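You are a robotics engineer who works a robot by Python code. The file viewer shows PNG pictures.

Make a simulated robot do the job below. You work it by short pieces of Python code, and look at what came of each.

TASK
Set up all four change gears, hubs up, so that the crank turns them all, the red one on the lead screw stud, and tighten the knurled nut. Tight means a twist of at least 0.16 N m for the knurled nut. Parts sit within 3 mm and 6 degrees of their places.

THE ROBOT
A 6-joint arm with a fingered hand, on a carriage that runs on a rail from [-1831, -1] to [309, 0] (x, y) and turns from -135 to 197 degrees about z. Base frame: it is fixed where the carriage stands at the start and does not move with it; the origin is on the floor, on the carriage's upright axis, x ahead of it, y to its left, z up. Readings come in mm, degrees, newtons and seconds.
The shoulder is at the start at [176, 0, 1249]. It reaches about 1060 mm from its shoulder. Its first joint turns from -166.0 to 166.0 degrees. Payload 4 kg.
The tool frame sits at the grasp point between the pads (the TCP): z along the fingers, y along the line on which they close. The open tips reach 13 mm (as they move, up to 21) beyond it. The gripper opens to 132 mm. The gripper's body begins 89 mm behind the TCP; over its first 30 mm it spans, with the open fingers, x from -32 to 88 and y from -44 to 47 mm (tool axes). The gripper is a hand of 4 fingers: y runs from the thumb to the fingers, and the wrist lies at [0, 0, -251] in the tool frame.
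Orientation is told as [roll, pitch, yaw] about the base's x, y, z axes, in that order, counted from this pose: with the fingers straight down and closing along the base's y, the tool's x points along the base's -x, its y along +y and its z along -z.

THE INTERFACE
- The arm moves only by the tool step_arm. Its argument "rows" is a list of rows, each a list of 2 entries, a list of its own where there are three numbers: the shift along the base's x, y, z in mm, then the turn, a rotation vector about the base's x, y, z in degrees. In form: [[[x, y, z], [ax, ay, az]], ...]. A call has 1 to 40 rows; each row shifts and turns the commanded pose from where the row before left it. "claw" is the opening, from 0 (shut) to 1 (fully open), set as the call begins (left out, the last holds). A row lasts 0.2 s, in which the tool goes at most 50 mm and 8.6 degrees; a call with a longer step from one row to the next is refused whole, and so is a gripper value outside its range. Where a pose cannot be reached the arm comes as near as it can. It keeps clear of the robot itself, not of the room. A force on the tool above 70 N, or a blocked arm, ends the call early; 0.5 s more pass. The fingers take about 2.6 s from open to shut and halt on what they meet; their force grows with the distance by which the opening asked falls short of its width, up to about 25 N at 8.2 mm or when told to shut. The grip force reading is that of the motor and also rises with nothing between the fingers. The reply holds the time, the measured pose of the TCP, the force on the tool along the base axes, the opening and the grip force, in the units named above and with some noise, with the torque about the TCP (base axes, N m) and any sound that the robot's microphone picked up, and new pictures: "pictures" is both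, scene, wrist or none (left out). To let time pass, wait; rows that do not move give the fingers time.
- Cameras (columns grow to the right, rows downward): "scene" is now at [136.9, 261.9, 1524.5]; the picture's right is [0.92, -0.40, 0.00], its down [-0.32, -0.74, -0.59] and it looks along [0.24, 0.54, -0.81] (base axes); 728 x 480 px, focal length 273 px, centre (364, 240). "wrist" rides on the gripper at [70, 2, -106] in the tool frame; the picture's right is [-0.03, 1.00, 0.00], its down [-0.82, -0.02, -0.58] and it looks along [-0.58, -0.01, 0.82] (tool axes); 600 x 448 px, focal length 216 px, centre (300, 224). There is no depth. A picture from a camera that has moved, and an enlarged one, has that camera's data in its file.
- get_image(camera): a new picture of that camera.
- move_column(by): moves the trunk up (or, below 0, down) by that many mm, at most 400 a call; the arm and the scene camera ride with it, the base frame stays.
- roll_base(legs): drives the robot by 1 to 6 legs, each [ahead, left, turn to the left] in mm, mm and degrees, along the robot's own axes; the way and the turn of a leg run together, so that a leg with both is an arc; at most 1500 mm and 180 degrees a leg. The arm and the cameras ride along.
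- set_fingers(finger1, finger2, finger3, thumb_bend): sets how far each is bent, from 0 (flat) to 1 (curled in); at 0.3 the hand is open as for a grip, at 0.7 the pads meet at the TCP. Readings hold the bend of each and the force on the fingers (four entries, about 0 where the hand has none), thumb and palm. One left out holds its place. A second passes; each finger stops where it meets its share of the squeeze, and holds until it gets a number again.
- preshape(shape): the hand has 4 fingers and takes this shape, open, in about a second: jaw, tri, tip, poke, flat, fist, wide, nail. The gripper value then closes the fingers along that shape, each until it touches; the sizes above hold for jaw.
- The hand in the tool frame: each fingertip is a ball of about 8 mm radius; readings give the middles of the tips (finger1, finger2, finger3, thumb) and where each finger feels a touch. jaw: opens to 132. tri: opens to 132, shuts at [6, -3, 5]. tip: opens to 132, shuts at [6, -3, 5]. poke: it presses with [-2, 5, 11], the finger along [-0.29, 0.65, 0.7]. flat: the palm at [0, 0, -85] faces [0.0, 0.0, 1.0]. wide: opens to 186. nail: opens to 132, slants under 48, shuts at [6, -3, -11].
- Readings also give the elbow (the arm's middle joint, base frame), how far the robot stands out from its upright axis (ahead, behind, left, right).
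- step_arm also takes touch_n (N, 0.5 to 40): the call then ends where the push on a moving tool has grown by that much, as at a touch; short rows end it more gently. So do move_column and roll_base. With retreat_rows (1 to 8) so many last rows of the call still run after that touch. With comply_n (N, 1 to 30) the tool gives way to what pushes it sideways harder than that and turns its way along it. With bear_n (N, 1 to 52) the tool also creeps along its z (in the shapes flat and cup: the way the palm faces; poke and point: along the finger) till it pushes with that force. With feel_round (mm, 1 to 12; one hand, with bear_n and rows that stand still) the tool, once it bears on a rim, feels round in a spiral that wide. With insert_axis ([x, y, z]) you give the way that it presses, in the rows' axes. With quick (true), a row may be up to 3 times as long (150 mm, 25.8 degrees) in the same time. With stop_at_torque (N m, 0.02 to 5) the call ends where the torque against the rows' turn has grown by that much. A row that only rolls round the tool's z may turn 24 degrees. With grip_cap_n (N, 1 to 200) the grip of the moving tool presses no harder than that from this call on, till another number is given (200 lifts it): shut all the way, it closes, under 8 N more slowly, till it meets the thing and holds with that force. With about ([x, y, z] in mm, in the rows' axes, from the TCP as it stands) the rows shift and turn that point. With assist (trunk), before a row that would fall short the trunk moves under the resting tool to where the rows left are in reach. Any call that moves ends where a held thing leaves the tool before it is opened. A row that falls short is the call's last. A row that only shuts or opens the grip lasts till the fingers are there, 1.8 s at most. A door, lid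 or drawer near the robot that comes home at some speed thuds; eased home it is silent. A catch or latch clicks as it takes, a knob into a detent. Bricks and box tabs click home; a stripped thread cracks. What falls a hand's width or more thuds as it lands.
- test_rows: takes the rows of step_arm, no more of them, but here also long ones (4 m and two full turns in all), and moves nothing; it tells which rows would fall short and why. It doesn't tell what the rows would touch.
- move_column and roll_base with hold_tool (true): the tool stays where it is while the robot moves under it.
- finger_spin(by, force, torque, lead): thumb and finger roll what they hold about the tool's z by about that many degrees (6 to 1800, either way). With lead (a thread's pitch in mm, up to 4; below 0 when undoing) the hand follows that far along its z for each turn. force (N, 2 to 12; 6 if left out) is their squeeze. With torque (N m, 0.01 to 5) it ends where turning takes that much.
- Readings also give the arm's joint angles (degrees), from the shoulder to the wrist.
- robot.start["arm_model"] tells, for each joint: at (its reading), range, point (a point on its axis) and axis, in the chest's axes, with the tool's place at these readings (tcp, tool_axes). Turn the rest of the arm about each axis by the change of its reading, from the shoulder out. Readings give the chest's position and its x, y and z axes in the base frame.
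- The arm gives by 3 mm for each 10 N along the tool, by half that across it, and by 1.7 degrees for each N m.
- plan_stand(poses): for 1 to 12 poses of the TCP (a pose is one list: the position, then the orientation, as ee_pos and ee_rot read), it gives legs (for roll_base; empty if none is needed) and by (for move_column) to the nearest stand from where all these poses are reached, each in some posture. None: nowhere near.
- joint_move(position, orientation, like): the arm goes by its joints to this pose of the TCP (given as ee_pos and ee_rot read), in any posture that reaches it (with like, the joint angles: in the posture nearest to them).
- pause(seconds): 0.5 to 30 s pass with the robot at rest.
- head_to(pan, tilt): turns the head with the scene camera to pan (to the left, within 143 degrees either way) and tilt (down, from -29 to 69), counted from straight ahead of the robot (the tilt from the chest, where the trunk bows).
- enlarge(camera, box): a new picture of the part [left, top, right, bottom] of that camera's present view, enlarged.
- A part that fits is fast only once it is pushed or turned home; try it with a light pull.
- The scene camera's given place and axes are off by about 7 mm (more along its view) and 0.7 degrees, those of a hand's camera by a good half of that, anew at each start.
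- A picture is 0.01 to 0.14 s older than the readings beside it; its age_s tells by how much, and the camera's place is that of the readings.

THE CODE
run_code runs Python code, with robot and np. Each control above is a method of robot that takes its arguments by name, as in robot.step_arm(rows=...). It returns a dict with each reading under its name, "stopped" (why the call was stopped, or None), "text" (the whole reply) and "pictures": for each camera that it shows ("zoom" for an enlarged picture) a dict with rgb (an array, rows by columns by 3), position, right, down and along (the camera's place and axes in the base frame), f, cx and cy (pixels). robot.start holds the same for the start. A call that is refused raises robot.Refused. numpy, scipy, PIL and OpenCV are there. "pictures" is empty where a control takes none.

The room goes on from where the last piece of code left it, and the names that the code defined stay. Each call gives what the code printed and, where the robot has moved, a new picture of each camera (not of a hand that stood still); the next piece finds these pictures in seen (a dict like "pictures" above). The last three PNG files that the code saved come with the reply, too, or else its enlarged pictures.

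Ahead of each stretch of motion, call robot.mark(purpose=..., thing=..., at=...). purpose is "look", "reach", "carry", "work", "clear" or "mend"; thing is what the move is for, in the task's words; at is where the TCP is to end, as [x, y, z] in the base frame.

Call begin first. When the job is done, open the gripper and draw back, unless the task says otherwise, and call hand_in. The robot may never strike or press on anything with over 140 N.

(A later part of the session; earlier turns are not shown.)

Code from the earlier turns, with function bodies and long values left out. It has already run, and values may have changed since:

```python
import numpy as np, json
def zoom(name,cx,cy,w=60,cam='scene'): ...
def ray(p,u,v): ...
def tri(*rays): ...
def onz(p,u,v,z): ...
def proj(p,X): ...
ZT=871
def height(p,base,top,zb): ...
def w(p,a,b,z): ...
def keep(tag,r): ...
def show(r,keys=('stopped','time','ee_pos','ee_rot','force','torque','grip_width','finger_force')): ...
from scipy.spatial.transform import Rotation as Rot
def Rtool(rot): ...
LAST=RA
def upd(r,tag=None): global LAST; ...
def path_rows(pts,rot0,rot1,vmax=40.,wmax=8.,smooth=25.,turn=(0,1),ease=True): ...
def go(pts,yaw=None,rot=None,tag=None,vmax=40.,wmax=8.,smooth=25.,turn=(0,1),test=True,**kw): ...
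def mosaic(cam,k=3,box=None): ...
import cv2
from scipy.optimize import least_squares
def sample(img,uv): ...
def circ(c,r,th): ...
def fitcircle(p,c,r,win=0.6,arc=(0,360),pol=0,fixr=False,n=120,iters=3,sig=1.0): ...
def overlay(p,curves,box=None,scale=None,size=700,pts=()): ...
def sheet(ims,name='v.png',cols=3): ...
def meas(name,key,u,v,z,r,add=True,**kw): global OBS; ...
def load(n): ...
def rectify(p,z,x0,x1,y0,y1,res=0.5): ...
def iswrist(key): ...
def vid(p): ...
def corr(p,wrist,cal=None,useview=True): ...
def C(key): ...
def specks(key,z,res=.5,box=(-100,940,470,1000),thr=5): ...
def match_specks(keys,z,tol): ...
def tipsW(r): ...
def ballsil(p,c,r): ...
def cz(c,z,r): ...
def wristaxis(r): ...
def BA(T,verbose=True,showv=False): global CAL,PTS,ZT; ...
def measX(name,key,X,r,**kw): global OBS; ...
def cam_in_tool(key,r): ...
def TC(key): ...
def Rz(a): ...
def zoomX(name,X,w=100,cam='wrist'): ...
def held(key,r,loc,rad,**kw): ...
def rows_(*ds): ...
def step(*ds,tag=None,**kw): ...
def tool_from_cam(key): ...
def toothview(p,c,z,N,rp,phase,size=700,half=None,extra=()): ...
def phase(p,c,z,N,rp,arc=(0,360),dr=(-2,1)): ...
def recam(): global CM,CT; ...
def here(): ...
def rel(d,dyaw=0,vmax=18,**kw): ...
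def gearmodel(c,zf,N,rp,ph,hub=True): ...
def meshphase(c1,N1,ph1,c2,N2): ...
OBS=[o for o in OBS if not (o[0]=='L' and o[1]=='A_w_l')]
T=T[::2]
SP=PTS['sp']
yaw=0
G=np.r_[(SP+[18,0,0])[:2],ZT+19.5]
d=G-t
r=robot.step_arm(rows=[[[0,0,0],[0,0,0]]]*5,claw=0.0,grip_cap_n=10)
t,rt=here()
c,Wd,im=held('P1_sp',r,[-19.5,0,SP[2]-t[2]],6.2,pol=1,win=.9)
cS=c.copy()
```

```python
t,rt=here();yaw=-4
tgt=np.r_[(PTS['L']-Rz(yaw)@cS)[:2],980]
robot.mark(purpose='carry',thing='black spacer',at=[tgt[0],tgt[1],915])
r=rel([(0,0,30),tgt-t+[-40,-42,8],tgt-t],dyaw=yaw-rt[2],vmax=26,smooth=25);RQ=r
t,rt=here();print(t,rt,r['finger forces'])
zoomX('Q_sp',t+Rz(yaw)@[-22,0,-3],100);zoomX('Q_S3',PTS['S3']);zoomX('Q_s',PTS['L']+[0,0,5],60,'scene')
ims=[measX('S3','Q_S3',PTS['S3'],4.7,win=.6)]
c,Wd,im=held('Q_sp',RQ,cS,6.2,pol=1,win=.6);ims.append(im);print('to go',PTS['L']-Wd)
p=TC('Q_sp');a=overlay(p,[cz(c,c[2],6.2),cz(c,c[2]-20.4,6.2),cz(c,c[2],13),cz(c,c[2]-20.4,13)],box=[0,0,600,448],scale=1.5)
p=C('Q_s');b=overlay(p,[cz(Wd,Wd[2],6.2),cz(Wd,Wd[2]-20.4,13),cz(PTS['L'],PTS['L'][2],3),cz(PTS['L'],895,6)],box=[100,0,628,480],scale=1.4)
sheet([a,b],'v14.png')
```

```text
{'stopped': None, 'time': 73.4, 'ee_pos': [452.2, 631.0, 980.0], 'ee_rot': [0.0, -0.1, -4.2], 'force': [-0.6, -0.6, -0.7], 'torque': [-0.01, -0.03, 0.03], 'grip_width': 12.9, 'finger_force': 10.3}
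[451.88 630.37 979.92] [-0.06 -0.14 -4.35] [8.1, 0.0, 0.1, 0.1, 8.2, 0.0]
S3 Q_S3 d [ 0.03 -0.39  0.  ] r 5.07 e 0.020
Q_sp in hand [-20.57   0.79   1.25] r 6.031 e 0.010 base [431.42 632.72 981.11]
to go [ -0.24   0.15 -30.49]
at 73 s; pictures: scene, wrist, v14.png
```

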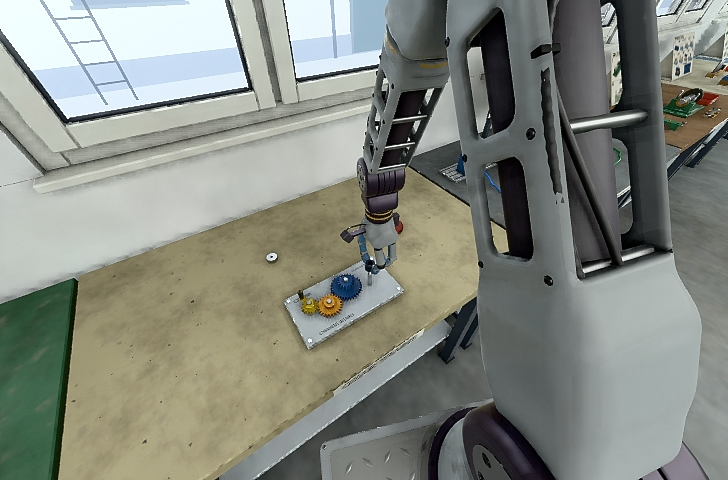

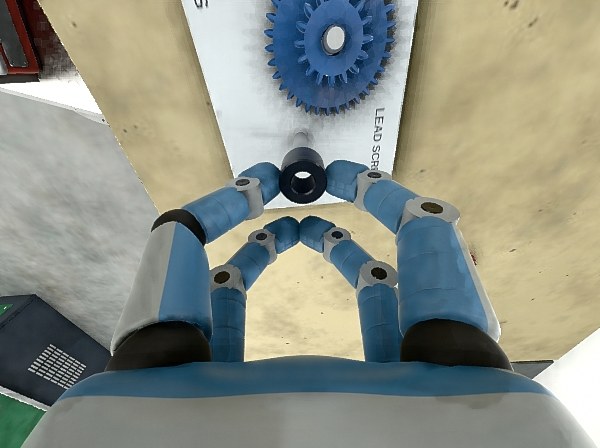

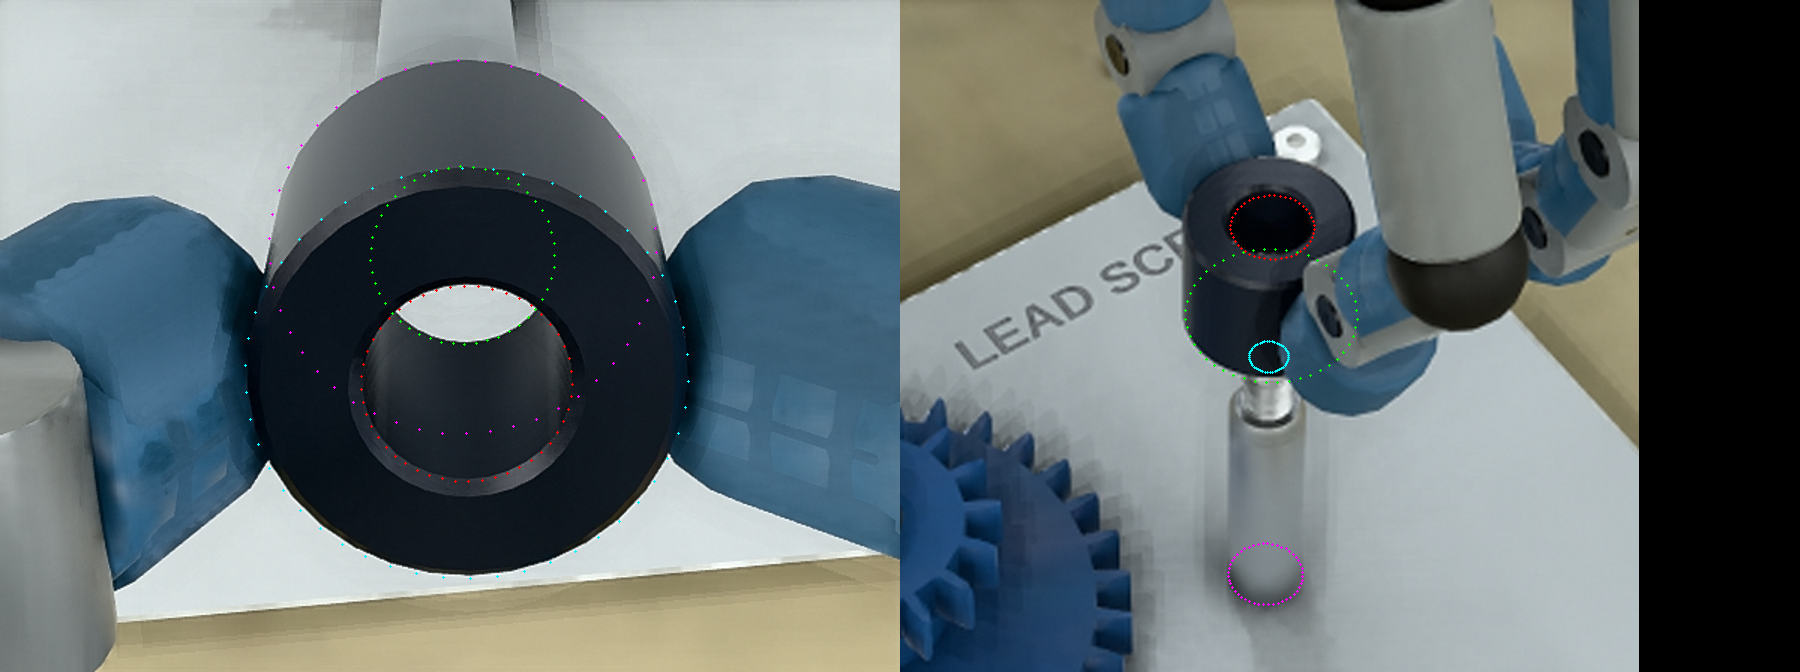

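```python
r=step((-.1,.2,-3),(0,0,-4.5),(0,0,-4.5),(0,0,-4),(0,0,-4),(0,0,-3.5),*[(0,0,-4.5)]*8,(0,0,-3),(0,0,-2),(0,0,-1),(0,0,-1),(0,0,-1),(0,0,-1),touch_n=5);RR=r
t,rt=here();print(t,rt,r['finger forces'])
zoomX('R_sp',t+Rz(yaw)@[-22,0,-3],180);zoomX('R_s',PTS['L']+[-10,0,-35],70,'scene')
```

```text
{'stopped': "stopped in row 20: the force on the tool changed by as much as was asked; the commanded pose now lies on the row's line, as far along as the tool got", 'time': 78.0, 'ee_pos': [452.0, 630.1, 913.2], 'ee_rot': [0.0, 0.0, -4.2], 'force': [-0.4, 0.1, 1.9], 'torque': [0.0, 0.04, 0.03], 'grip_width': 13.0, 'finger_force': 9.8}
[452.38 631.22 915.34] [-0.05 -0.08 -4.26] [8.8, 0.0, 0.0, 0.1, 9.2, 0.1]
at 78 s; pictures: scene, wrist, 319_zoom.png, 321_zoom.png
```

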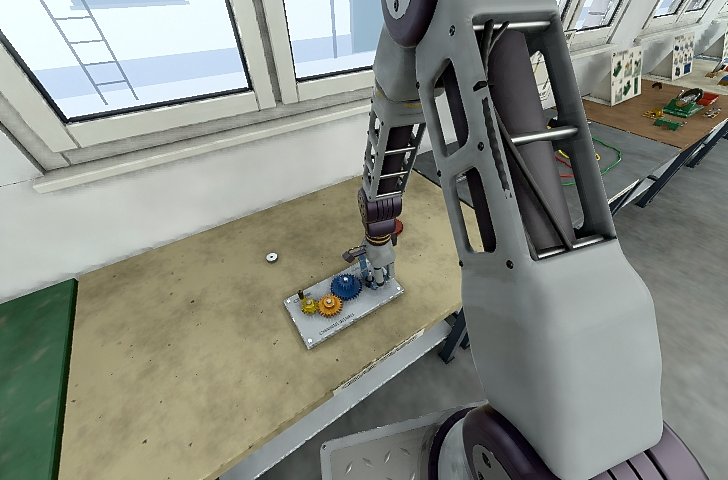

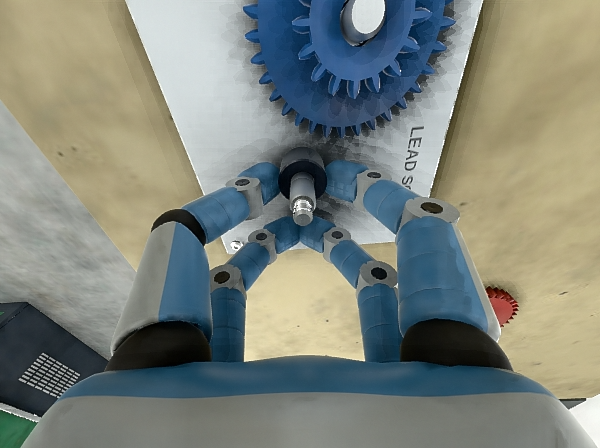

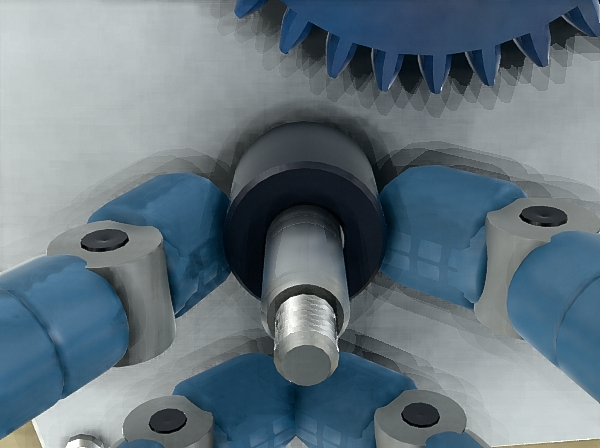

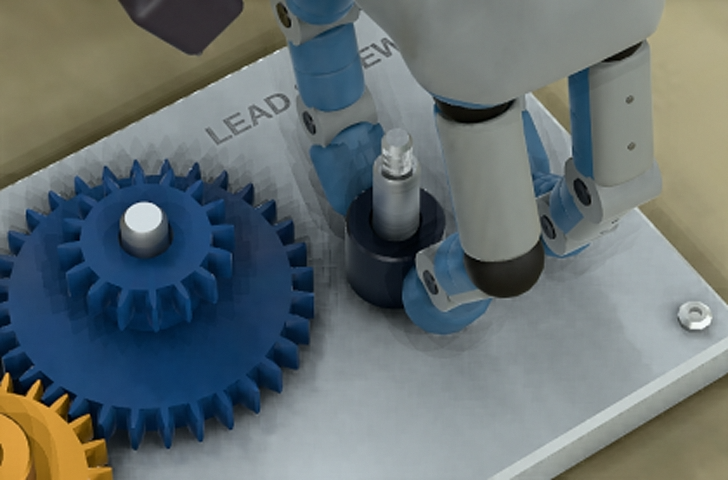

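```python
zoomX('R_th',PTS['L']+[0,0,-5],100);zoomX('R_b',PTS['S3']+[10,0,-15],160)
L=PTS['L'];p=C('R_th')
a=overlay(p,[cz(L,L[2],3)]+[circ(np.array([L[0],L[1],L[2]-q]),4,np.radians(np.linspace(150,200,6))) for q in (2,4,6,8,10)]+[cz(L,L[2]-11,6)],box=[200,100,400,330],scale=3.6)
X=tri(ray(C('red'),377,210),ray(C('O_r'),*proj(C('O_r'),[624,803,900])));
X=onz(C('red'),377,210,900.1);print(X)
ims=[measX('red',k,X,6.2,win=1.0,pol=1) for k in ('red','O_r','O_sr')]
RD_=tri(*[ray(C(o[1]),o[2],o[3]) for o in OBS if o[0]=='red']);print(RD_)
X=onz(C('nut'),362,235,891);print(X)
ims+=[measX('nut',k,X,14.5,win=1.0,pol=-1) for k in ('nut','O_n','O_sn')]
print(tri(*[ray(C(o[1]),o[2],o[3]) for o in OBS if o[0]=='nut']))
a.save('v15.png');sheet(ims,'v16.png')
```

```text
[627.22 800.97 900.1 ]
red red d [-0.38 -0.36  0.  ] r 6.12 e 0.067
red O_r d [-0.61 -0.86  0.  ] r 6.02 e 0.085
red O_sr d [-0.56 -0.5   0.  ] r 6.11 e 0.054
(array([626.44, 800.14, 900.4 ]), [0.17731947370643703, 0.20950831667322448, 0.051421926688437855])
[242.72 883.99 891.  ]
nut nut d [-0.17  0.25  0.  ] r 14.97 e 0.070
nut O_n d [-0.1  -1.13  0.  ] r 14.32 e 0.047
nut O_sn d [-0.26  0.32  0.  ] r 14.90 e 0.052
(array([242.47, 883.83, 890.98]), [0.31455998581200445, 0.6717281963406366, 0.3631536261520572])
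at 78 s; pictures: v15.png, v16.png
```

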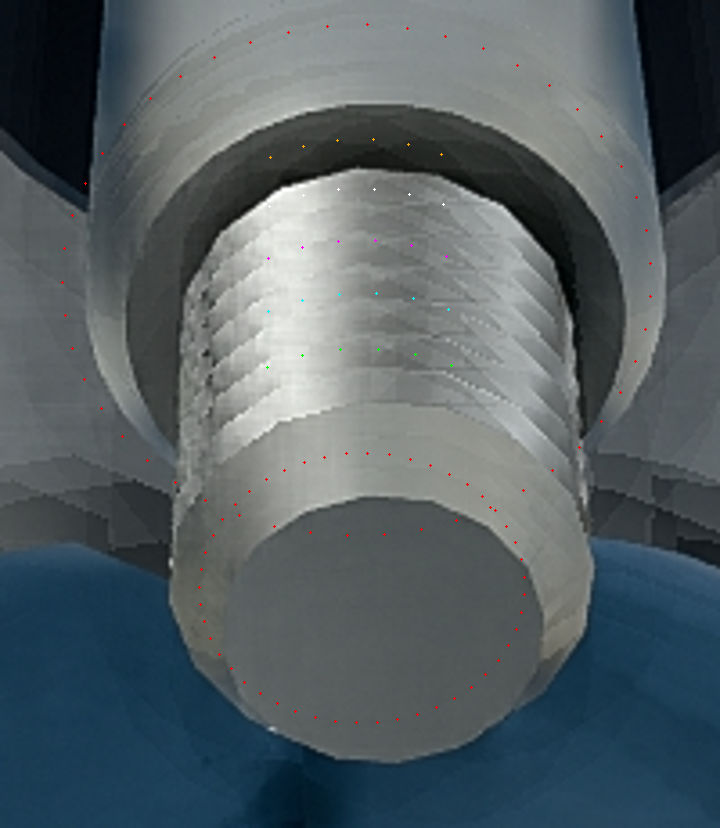

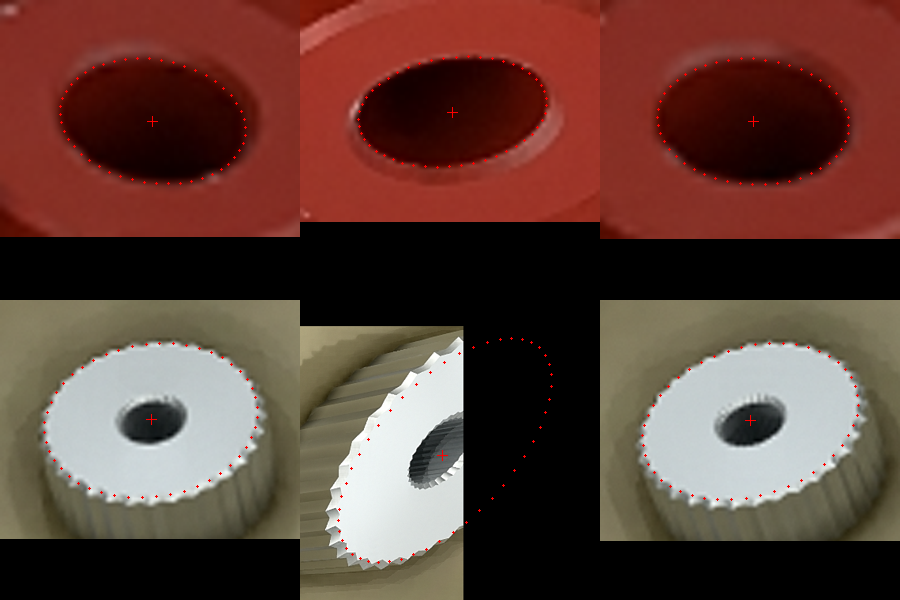

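```python
OBS=[o for o in OBS if not (o[0]=='nut' and o[1]=='O_n')]
RED=RD_[0]
robot.mark(purpose='clear',thing='black spacer',at=[452,631,975])
r=step((0,0,0),claw=0.27);print(r['fingertips'],r['finger forces'])
robot.mark(purpose='reach',thing='red gear',at=[RED[0],RED[1],904.5])
t,rt=here()
r=rel([(0,0,68),np.r_[RED[:2],965]-t+[-18,-18,0],np.r_[RED[:2],938]-t],dyaw=-18-rt[2],vmax=30,smooth=16,turn=(.25,.9));RS=r
t,rt=here();print(t,rt)
zoomX('S_r',RED+[0,0,-10],200);zoomX('S_rb',RED,100)
im=measX('red','S_rb',RED,6.2,pol=1,win=.8)
pr=phase(C('S_r'),RED,ZT+10,36,45,dr=(-2.6,-1));print(pr)
ps=phase(C('R_b'),PTS['S3'],895+30.7,16,20,arc=(-67.5,45),dr=(-2.6,-1));ps2=phase(C('O_b'),PTS['S3'],895+30.7,16,20,dr=(-2.6,-1));print(ps,ps2)
sheet([toothview(C('S_r'),RED,ZT+10,36,45,pr),toothview(C('O_b'),PTS['S3'],925.7,16,20,ps2),im],'v17.png')
```

```text
{'stopped': None, 'time': 79.7, 'ee_pos': [452.0, 630.0, 912.7], 'ee_rot': [0.0, -0.1, -4.2], 'force': [-0.4, 0.1, -0.1], 'torque': [0.01, -0.01, 0.02], 'grip_width': 36.9, 'finger_force': 0.0}
[[17.6, 26.6, 4.9], [-18.3, 26.0, 4.5], [-18.8, -25.8, 4.8], [18.9, -26.8, 5.3]] [0.0, 0.0, 0.1, 0.0, 0.0, 0.0]
{'stopped': None, 'time': 82.8, 'ee_pos': [627.6, 798.0, 937.3], 'ee_rot': [0.1, 0.3, -18.2], 'force': [-0.3, 0.2, 0.0], 'torque': [-0.01, 0.01, 0.02], 'grip_width': 36.3, 'finger_force': 0.0}
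[627.86 800.   936.61] [  0.08   0.19 -18.25]
red S_rb d [0.89 0.84 0.  ] r 6.32 e 0.014
-4.047813242040439
-1.3683142453001993 -2.6452116536069115
at 83 s; pictures: scene, wrist
```

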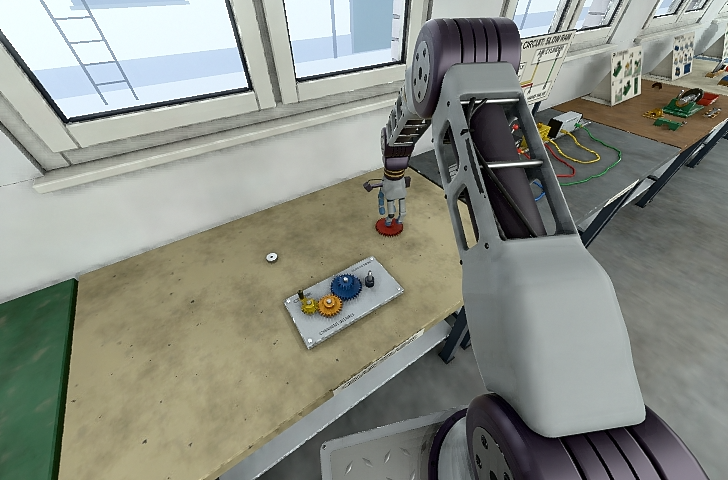

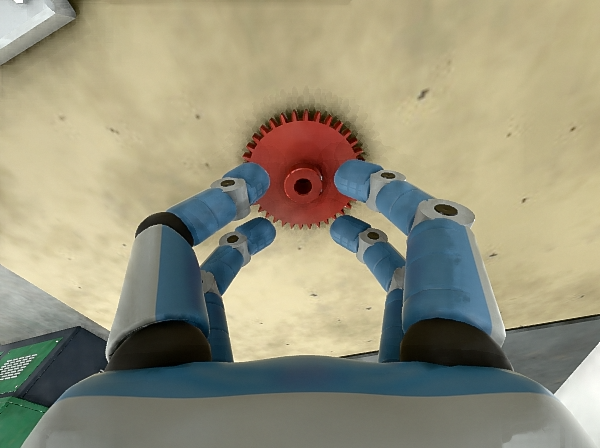

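View /workdir/runs/start0/v17.png

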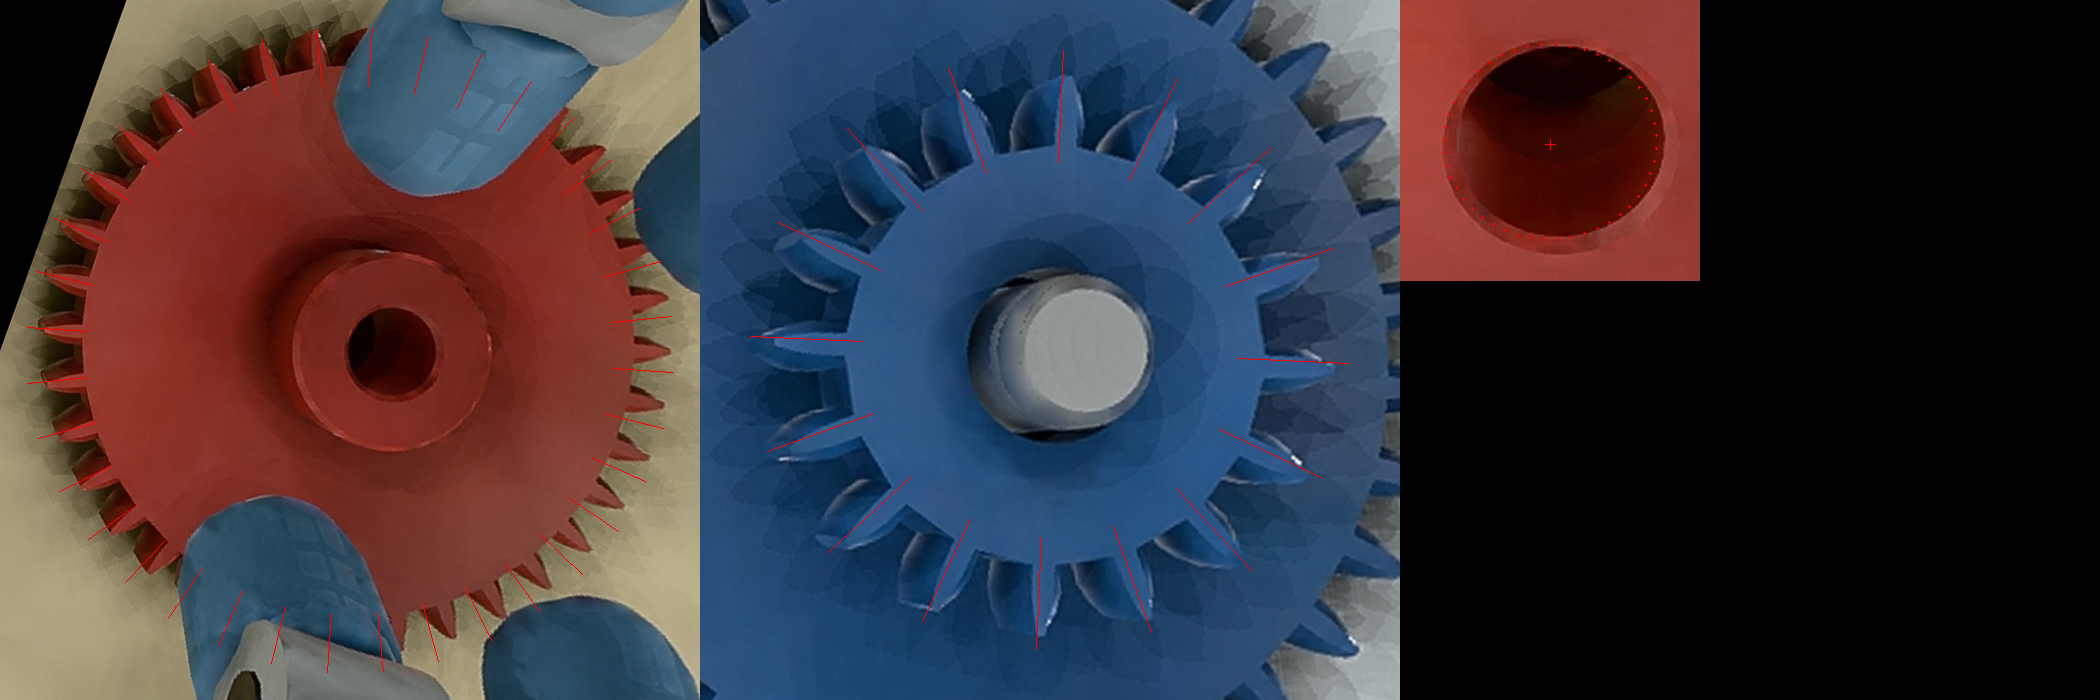

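```python
im=measX('red','S_rb',RED+[1.1,1.3,0],6.2,pol=1,win=.4)
o=[o for o in OBS if o[0]=='red' and o[1]=='S_rb'][0];RED2=onz(C('S_rb'),o[2],o[3],900.1);print(RED2)
for N in (35,36,37): print(N,[round(phase(C('S_r'),RED2,ZT+10,N,45,arc=(a,a+360/N*6),dr=(-2.6,-1)),2) for a in (130,180,-50,-20)])
pr=phase(C('S_r'),RED2,ZT+10,36,45,arc=(130,210),dr=(-2.6,-1));print(pr)
sheet([toothview(C('S_r'),RED2,ZT+10,36,45,pr),im],'v18.png')
```

```text
red S_rb d [-0.01  0.13  0.  ] r 6.17 e 0.014
[627.67 801.53 900.1 ]
35 [np.float64(3.79), np.float64(2.38), np.float64(4.13), np.float64(4.76)]
36 [np.float64(-1.79), np.float64(-2.0), np.float64(3.34), np.float64(4.78)]
37 [np.float64(2.58), np.float64(3.58), np.float64(2.6), np.float64(4.7)]
-1.8429692456575917
at 83 s; pictures: v18.png
```

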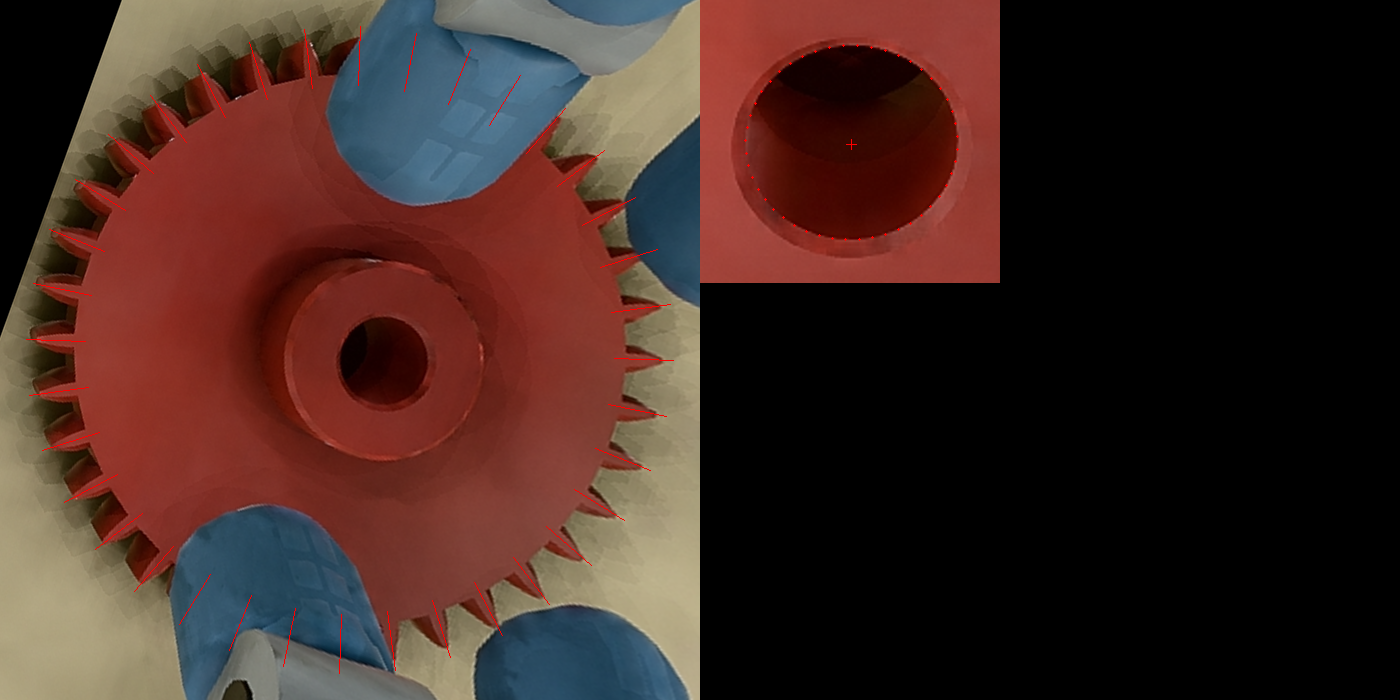

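```python
t,rt=here();G=np.r_[(RED2-Rz(rt[2])@[-.8,-1,0])[:2],905];d=G-t;print(d)
r=step((d[0]*.6,d[1]*.6,-6),(d[0]*.4,d[1]*.4,-10),(0,0,d[2]+16+6),claw=0.19)
t,rt=here();d=G-t;print(d,r['fingertips'])
zoomX('T_rb',RED,100);measX('red','T_rb',RED2,6.2,pol=1,win=.7)
n=int(np.ceil((-d[2]+2.5)/1.2))
r=step((d[0]*.5,d[1]*.5,-1.2),(d[0]*.5,d[1]*.5,-1.2),*[(0,0,-1.2)]*(n-2),touch_n=2.5);print(here(),r['finger forces'],r.get('touch'))
zoomX('T1_rb',RED,150);measX('red','T1_rb',RED2,6.2,pol=1,win=.7);
```

```text
[  0.88   2.23 -31.61]
{'stopped': None, 'time': 83.9, 'ee_pos': [627.5, 799.2, 911.0], 'ee_rot': [0.2, 0.2, -18.2], 'force': [-0.6, -0.8, -0.6], 'torque': [-0.02, -0.02, 0.0], 'grip_width': 23.8, 'finger_force': 0.0}
[ 3.16  0.6  -7.25] [[18.0, 19.7, 4.9], [-18.0, 18.9, 4.8], [-18.1, -20.2, 4.6], [19.1, -19.8, 4.7]]
red T_rb d [-0.83 -0.24  0.  ] r 6.33 e 0.024
{'stopped': "stopped in row 7: the force on the tool changed by as much as was asked; the commanded pose now lies on the row's line, as far along as the tool got", 'time': 85.8, 'ee_pos': [630.4, 801.0, 904.7], 'ee_rot': [0.2, 0.2, -18.2], 'force': [0.0, 0.5, -0.6], 'torque': [-0.04, 0.01, 0.01], 'grip_width': 24.6, 'finger_force': 0.1}
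(array([630.36, 801.83, 904.93]), array([  0.07,   0.17, -18.29])) [0.1, 0.0, 0.3, 0.0, 0.0, 0.0] [None, None, [-19.8, -19.8, 15.9], None]
red T1_rb d [-0.2  -0.31  0.  ] r 6.68 e 0.013
at 86 s; pictures: scene, wrist, 340_zoom.png, 344_zoom.png
```

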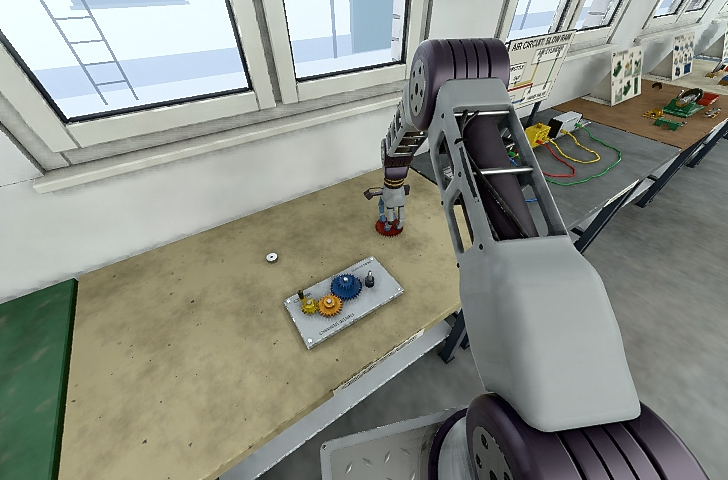

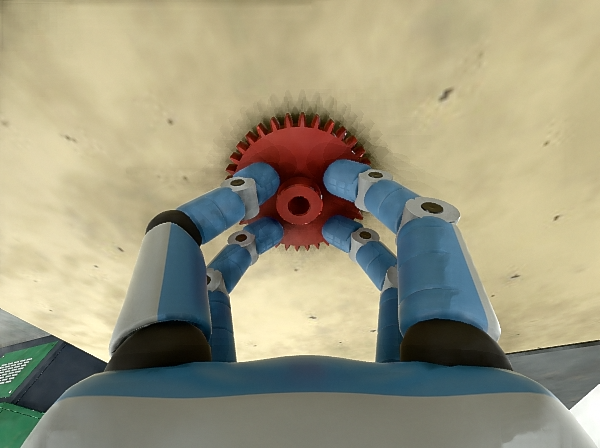

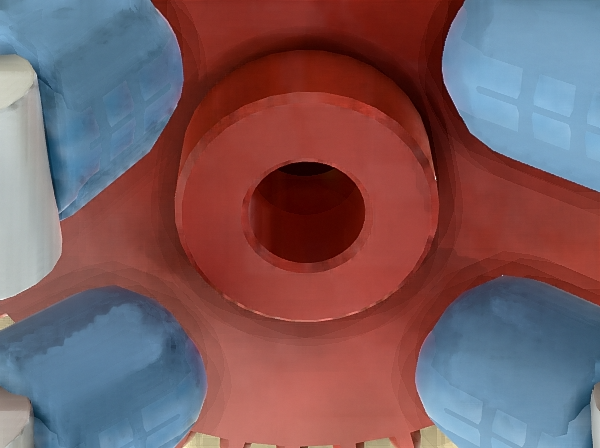

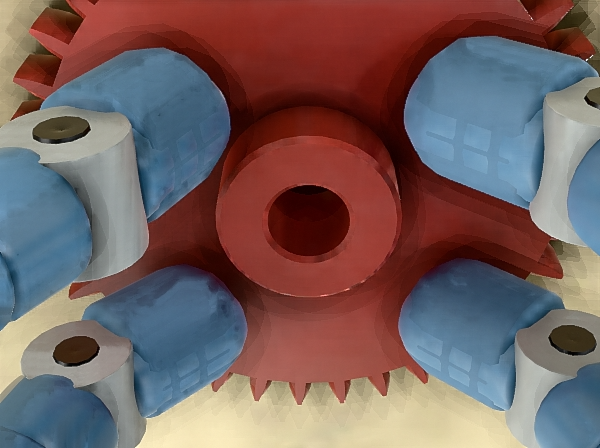

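```python
r=step((-1.5,.2,0),(0,0,0),(0,0,0),(0,0,0),(0,0,0),(0,0,0),(0,0,0),(0,0,0),(0,0,0),claw=0.0,grip_cap_n=18);print(r['text'])
RU=r;t,rt=here();print(t,rt)
zoomX('U_b',t+[0,0,-4],100);zoomX('U_g',t+Rz(rt[2])@[-12,0,-14],220)
c,Wd,im=held('U_b',r,[-1,-1.2,900.1-t[2]],6.2,pol=1,win=.8);cR=c.copy()
p=TC('U_g');a=overlay(p,gearmodel(c,c[2]-11,36,45,-1.84-rt[2])+[cz(c,c[2],6.2),cz(c,c[2]-20,6.2),cz(c,c[2]+1,13)],box=[0,0,600,448],scale=1.65)
sheet([a,im],'v19.png')
```

```text
{'stopped': None, 'time': 88.1, 'ee_pos': [629.1, 801.8, 903.8], 'ee_rot': [0.2, 0.2, -18.2], 'force': [-0.7, -0.3, 0.4], 'torque': [0.01, -0.02, -0.01], 'grip_width': 0.4, 'finger_force': 13.2}
time: 88.1
ee_pos: [629.1, 801.8, 903.8]
ee_rot: [0.2, 0.2, -18.2]
force: [-0.7, -0.3, 0.4]
mean force: [-0.17, -0.28, 0.51]
torque: [0.01, -0.02, -0.01]
grip_width: 0.4
finger_force: 13.2
shape: tri
bend: [0.73, 0.72, 0.71, 0.69]
finger forces: [13.0, 0.1, 22.9, 0.0, 7.4, 0.0]
fingertips: [[18.2, 1.2, 4.0], [-17.0, 4.2, 3.9], [-17.8, -6.6, 5.2], [18.5, -4.9, 3.0]]
touch: [[12.7, 0.4, 4.1], -, [-15.0, -3.0, 5.4], [13.9, -4.7, 2.9]]
joint angles: [5.3, 59.2, 0.0, 76.2, 0.2, 44.5, -8.4]
elbow: [499.3, 538.6, 1396.8]
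joints allow a turn about the tool's z of: [180.0, -160.0]
trunk travel left (down, up): [-527.0, 101.0]
robot x, y, heading: [252.8, -3.9, 69.0]
stands out: [936.0, 959.0, 2203.0, 315.0]
chest position: [326.9, 194.7, 1211.9]
chest axes: [[0.3612, 0.9325, 0.0], [-0.9325, 0.3612, 0.0], [0.0, 0.0, 1.0]]
head pan, tilt: [-11.9, 44.9]
[627.54 802.58 904.18] [  0.03   0.13 -18.24]
U_b in hand [-0.74 -2.64 -4.08] r 6.138 e 0.013 base [626.   800.32 900.1 ]
at 88 s; pictures: scene, wrist, v19.png
```

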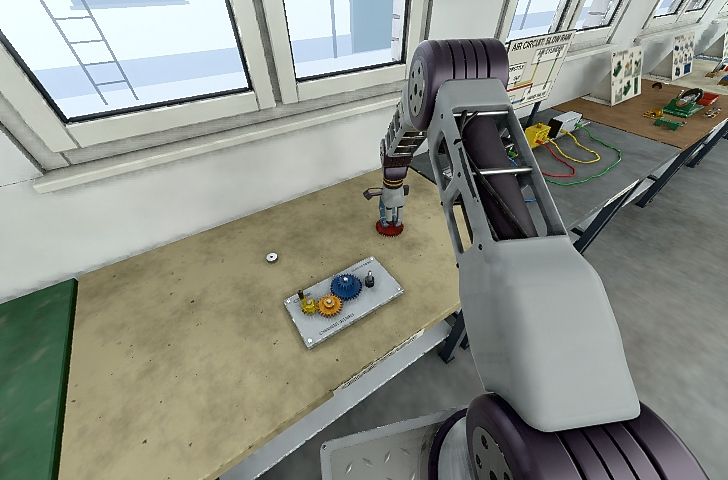

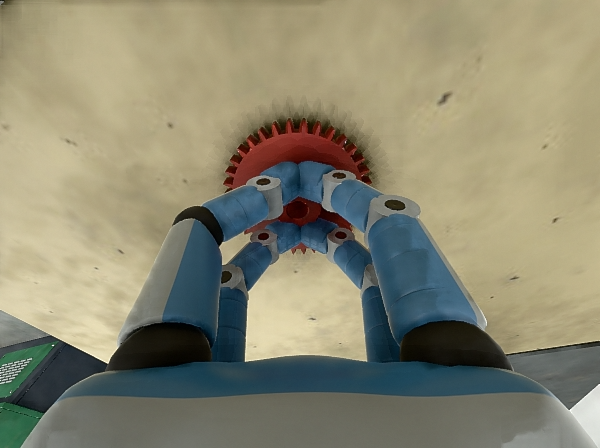

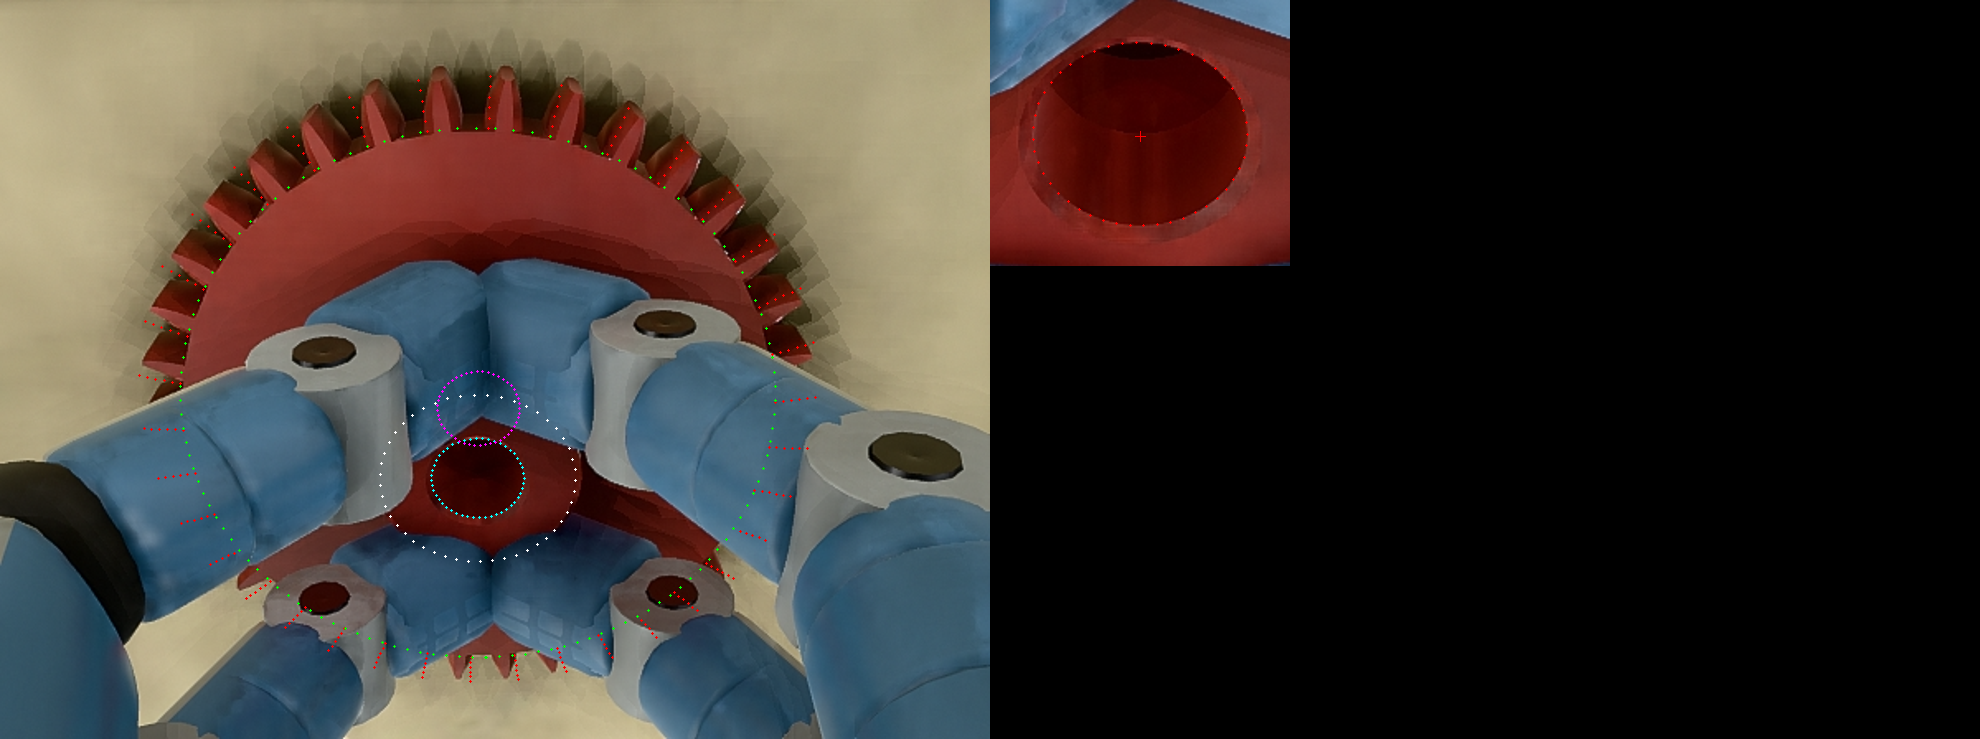

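```python
robot.mark(purpose='carry',thing='red gear',at=[PTS['L'][0],PTS['L'][1],942])
r=step((0,0,2),(0,0,4),(0,0,6));print(r['finger forces'],r['fingertips'])
RV=r;t,rt=here();print(t,rt)
zoomX('V_b',t+[0,0,-4],100);zoomX('V_g',t+Rz(rt[2])@[-12,0,-14],220)
c,Wd,im=held('V_b',r,cR,6.2,pol=1,win=.6)
ph=phase(TC('V_g'),c,c[2]-11,36,45,arc=(150,210),dr=(-2.6,-1));print(ph)
p=TC('V_g');a=overlay(p,gearmodel(c,c[2]-11,36,45,ph)+[cz(c,c[2],6.2),cz(c,c[2]-20,6.2),cz(c,c[2]+1,13)],box=[0,0,600,448],scale=1.65)
sheet([a,im],'v20.png')
```

```text
{'stopped': None, 'time': 89.2, 'ee_pos': [627.9, 800.7, 915.4], 'ee_rot': [0.1, 0.2, -18.2], 'force': [-0.8, 0.4, -3.8], 'torque': [0.03, -0.01, 0.0], 'grip_width': 0.0, 'finger_force': 17.9}
[0.0, 0.1, 0.0, 0.0, 0.0, 0.1] [[18.2, 1.2, 4.0], [-17.0, 4.2, 3.9], [-17.8, -6.6, 5.2], [19.4, -3.7, 3.2]]
[627.93 800.63 916.51] [  0.1    0.11 -18.22]
V_b in hand [-1.   -2.47 -4.08] r 6.570 e 0.022 base [626.2  798.61 912.42]
4.004568987345099
at 89 s; pictures: scene, wrist, v20.png
```

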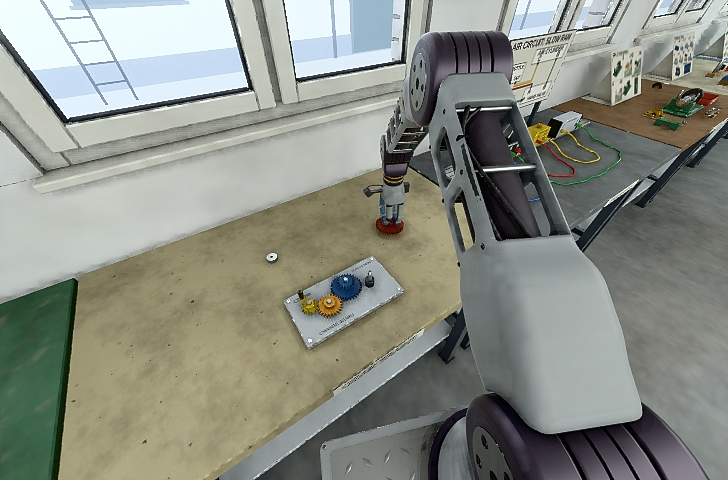

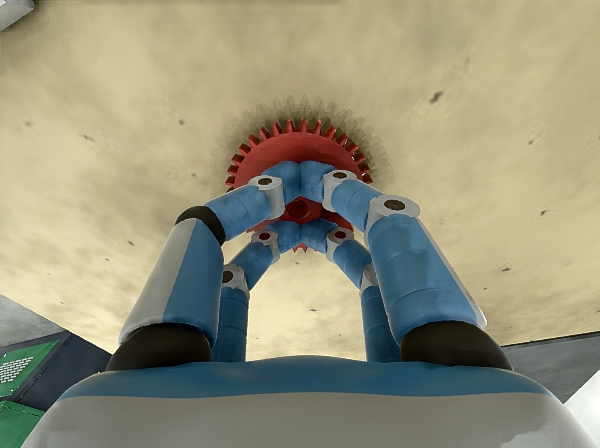

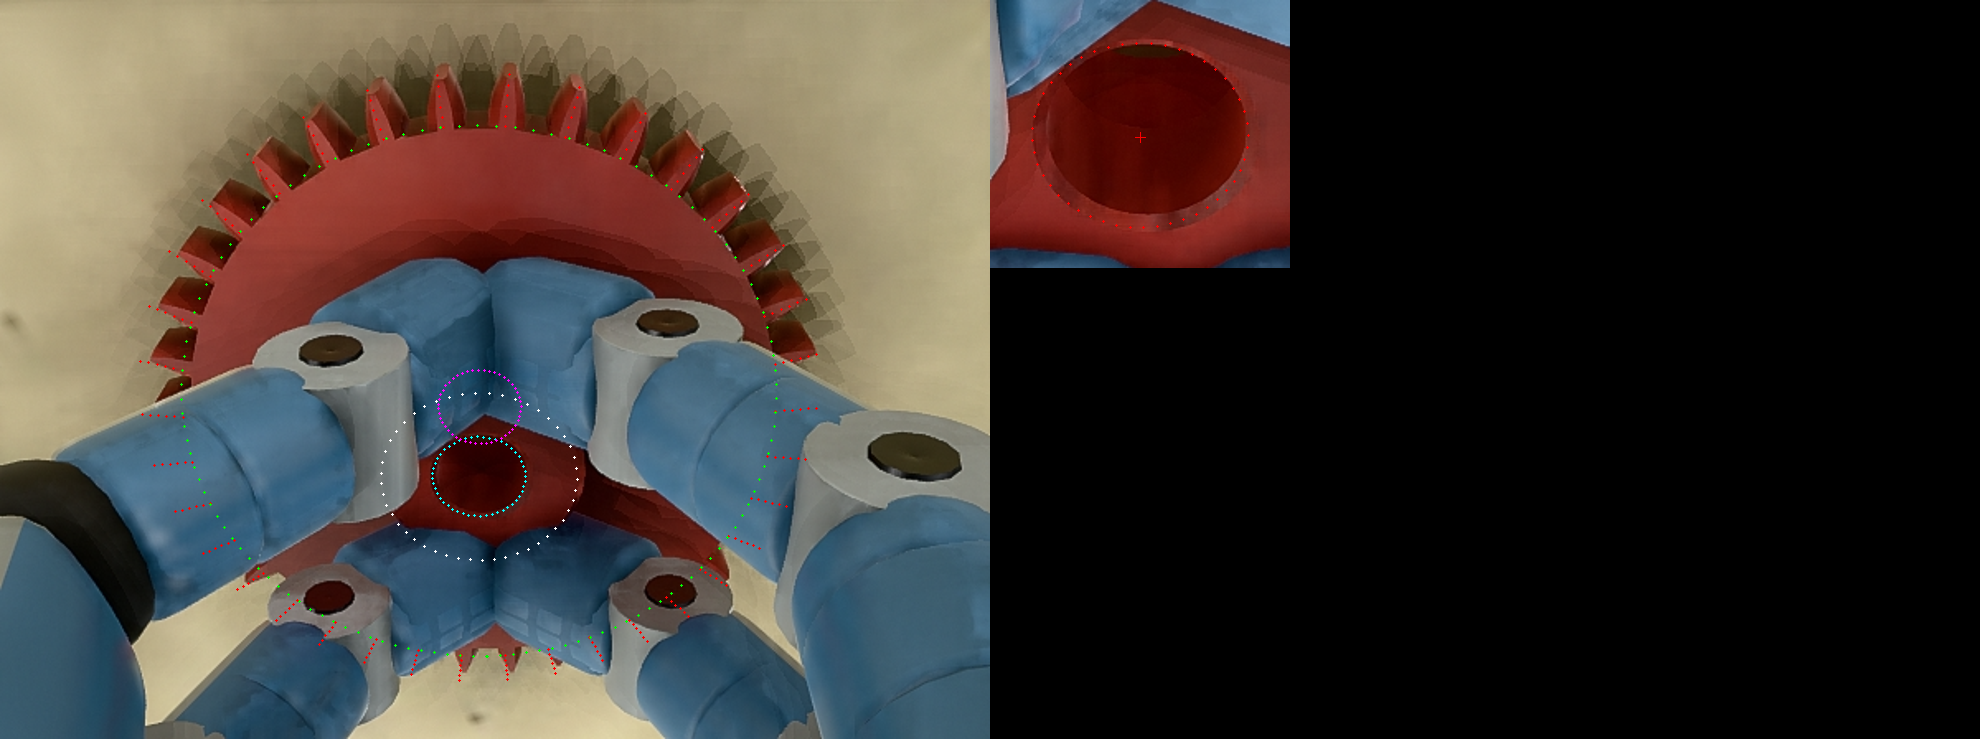

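```python
def fitpose(p,c0,circles,tilt=True,iters=4,win=1.2,x0=None):
    """fit centre (and tilt) of a set of coaxial circles: (dz, r, arc, polarity)"""
    img=cv2.GaussianBlur(p['rgb'].astype(np.float32),(0,0),1.0);x=np.r_[c0,0,0] if x0 is None else x0.copy()
    def pts(x,dz,r,th): return x[:3]+np.stack([r*np.cos(th),r*np.sin(th),np.full_like(th,dz)],1)@Rot.from_rotvec([x[3],x[4],0],degrees=True).as_matrix().T
    for it in range(iters):
        E=[]
        for dz,r,arc,pol in circles:
            th=np.radians(np.linspace(arc[0],arc[1],max(8,int(abs(arc[1]-arc[0])*np.pi/180*r/.35))));ds=np.linspace(-win,win,41)
            uv=np.stack([proj(p,pts(x,dz,r+d,th)) for d in ds],1);G=np.gradient(sample(img,uv),axis=1)
            g=np.linalg.norm(G,axis=2) if pol==0 else pol*G[...,0];k=g[:,1:-1].argmax(1)+1;ii=np.arange(len(th))
            nrm=uv[:,-1]-uv[:,0];tg=proj(p,pts(x,dz,r,th+1e-3))-uv[:,20];tg/=np.linalg.norm(tg,axis=1,keepdims=True);nrm=np.stack([-tg[:,1],tg[:,0]],1)
            E.append((dz,r,th,uv[ii,k],nrm,np.clip(g[ii,k]/np.percentile(g[ii,k],70),0,1)**2))
        f=lambda x:np.r_[np.concatenate([w*((proj(p,pts(x,dz,r,th))-uv)*n).sum(1) for dz,r,th,uv,n,w in E]),x[3:]*(.05 if tilt else 100)]
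        x=least_squares(f,x,loss='cauchy',f_scale=.5).x;win=max(win*.65,.35)
    return x,[pts(x,dz,r,np.radians(np.linspace(*arc,30))) for dz,r,arc,pol in circles]
CIR=[(0,6.2,(0,360),1),(-11,41.875,(115,245),-1),(-11,41.875,(-12,12),0)]
zoomX('V_g2',here()[0]+Rz(-18)@[-12,0,-14],220)
ims=[]
for k in ('U_g','V_g','V_g2'):
    x,cur=fitpose(TC(k),cR+([0,0,0] if k=='U_g' else [0,.3,-.8]),CIR,win=.7);print(k,x)
    ims.append(overlay(TC(k),cur,box=[80,30,520,430],scale=1.5))
sheet(ims,'v21.png')
```

```text
U_g [-0.16 -2.68 -4.97  0.3   0.45]
V_g [-0.15 -2.17 -6.17  1.07  0.78]
V_g2 [-0.15 -2.18 -6.18  1.12  0.84]
at 89 s; pictures: v21.png
```

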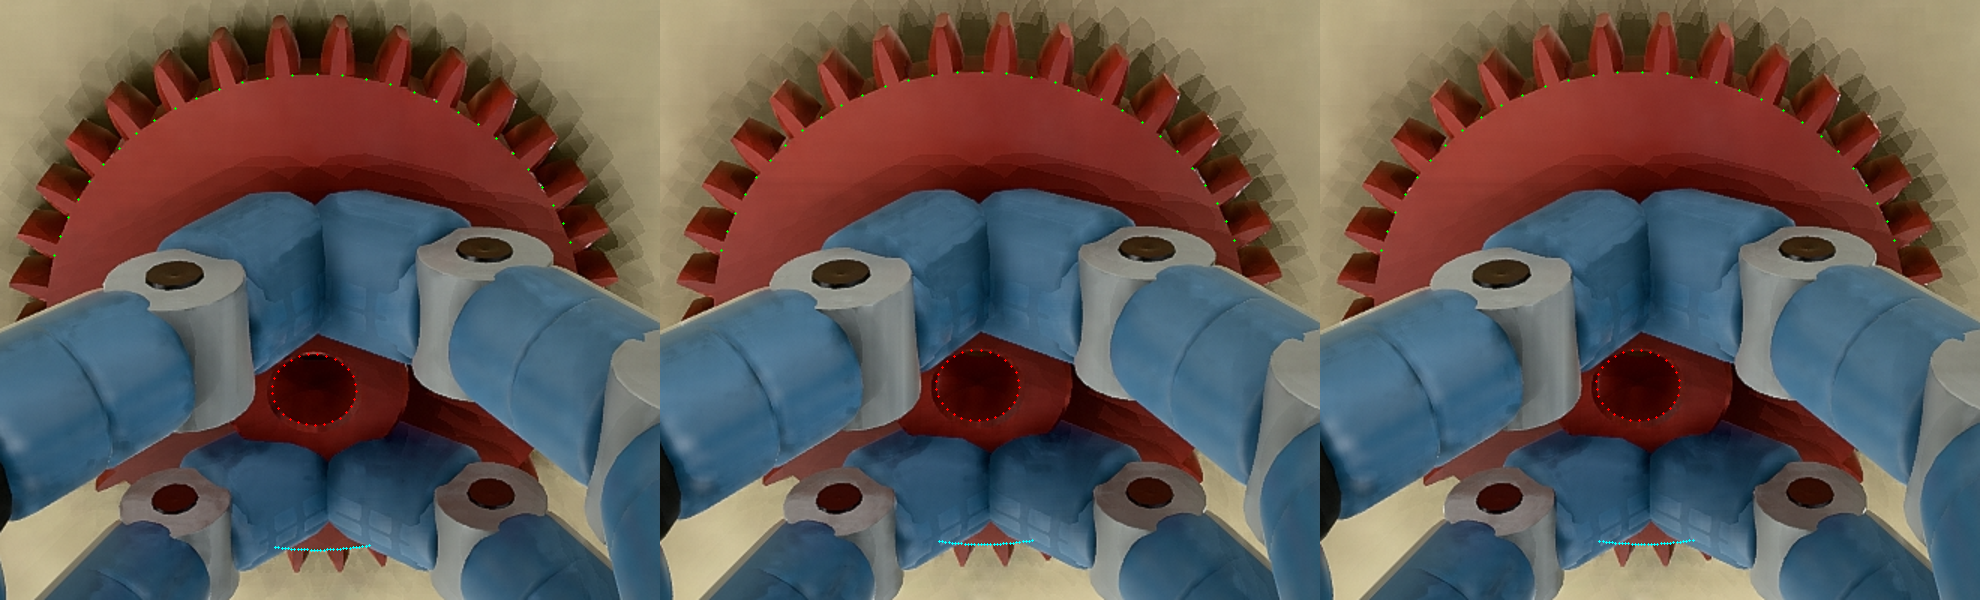

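```python
r=robot.pause(seconds=1.0);upd(r);print(r['mean force'],r['finger_force'],r['finger forces'],r['fingertips'])
zoomX('V_g3',here()[0]+Rz(-18)@[-12,0,-14],220)
x,cur=fitpose(TC('V_g3'),np.array([-.15,-2.17,-6.2]),CIR,win=.8);print(x)
overlay(TC('V_g3'),cur,box=[80,30,520,430],scale=1.5).save('v22.png')
```

```text
[0.17, 0.15, -4.46] 18.1 [0.0, 0.0, 0.0, 0.1, 0.1, 0.1] [[18.0, 3.2, 5.0], [-17.0, 4.2, 3.9], [-17.8, -6.6, 5.2], [19.8, -3.3, 2.2]]
[-0.3  -1.53 -7.34  4.22 -1.59]
at 90 s; pictures: scene, wrist, v22.png
```

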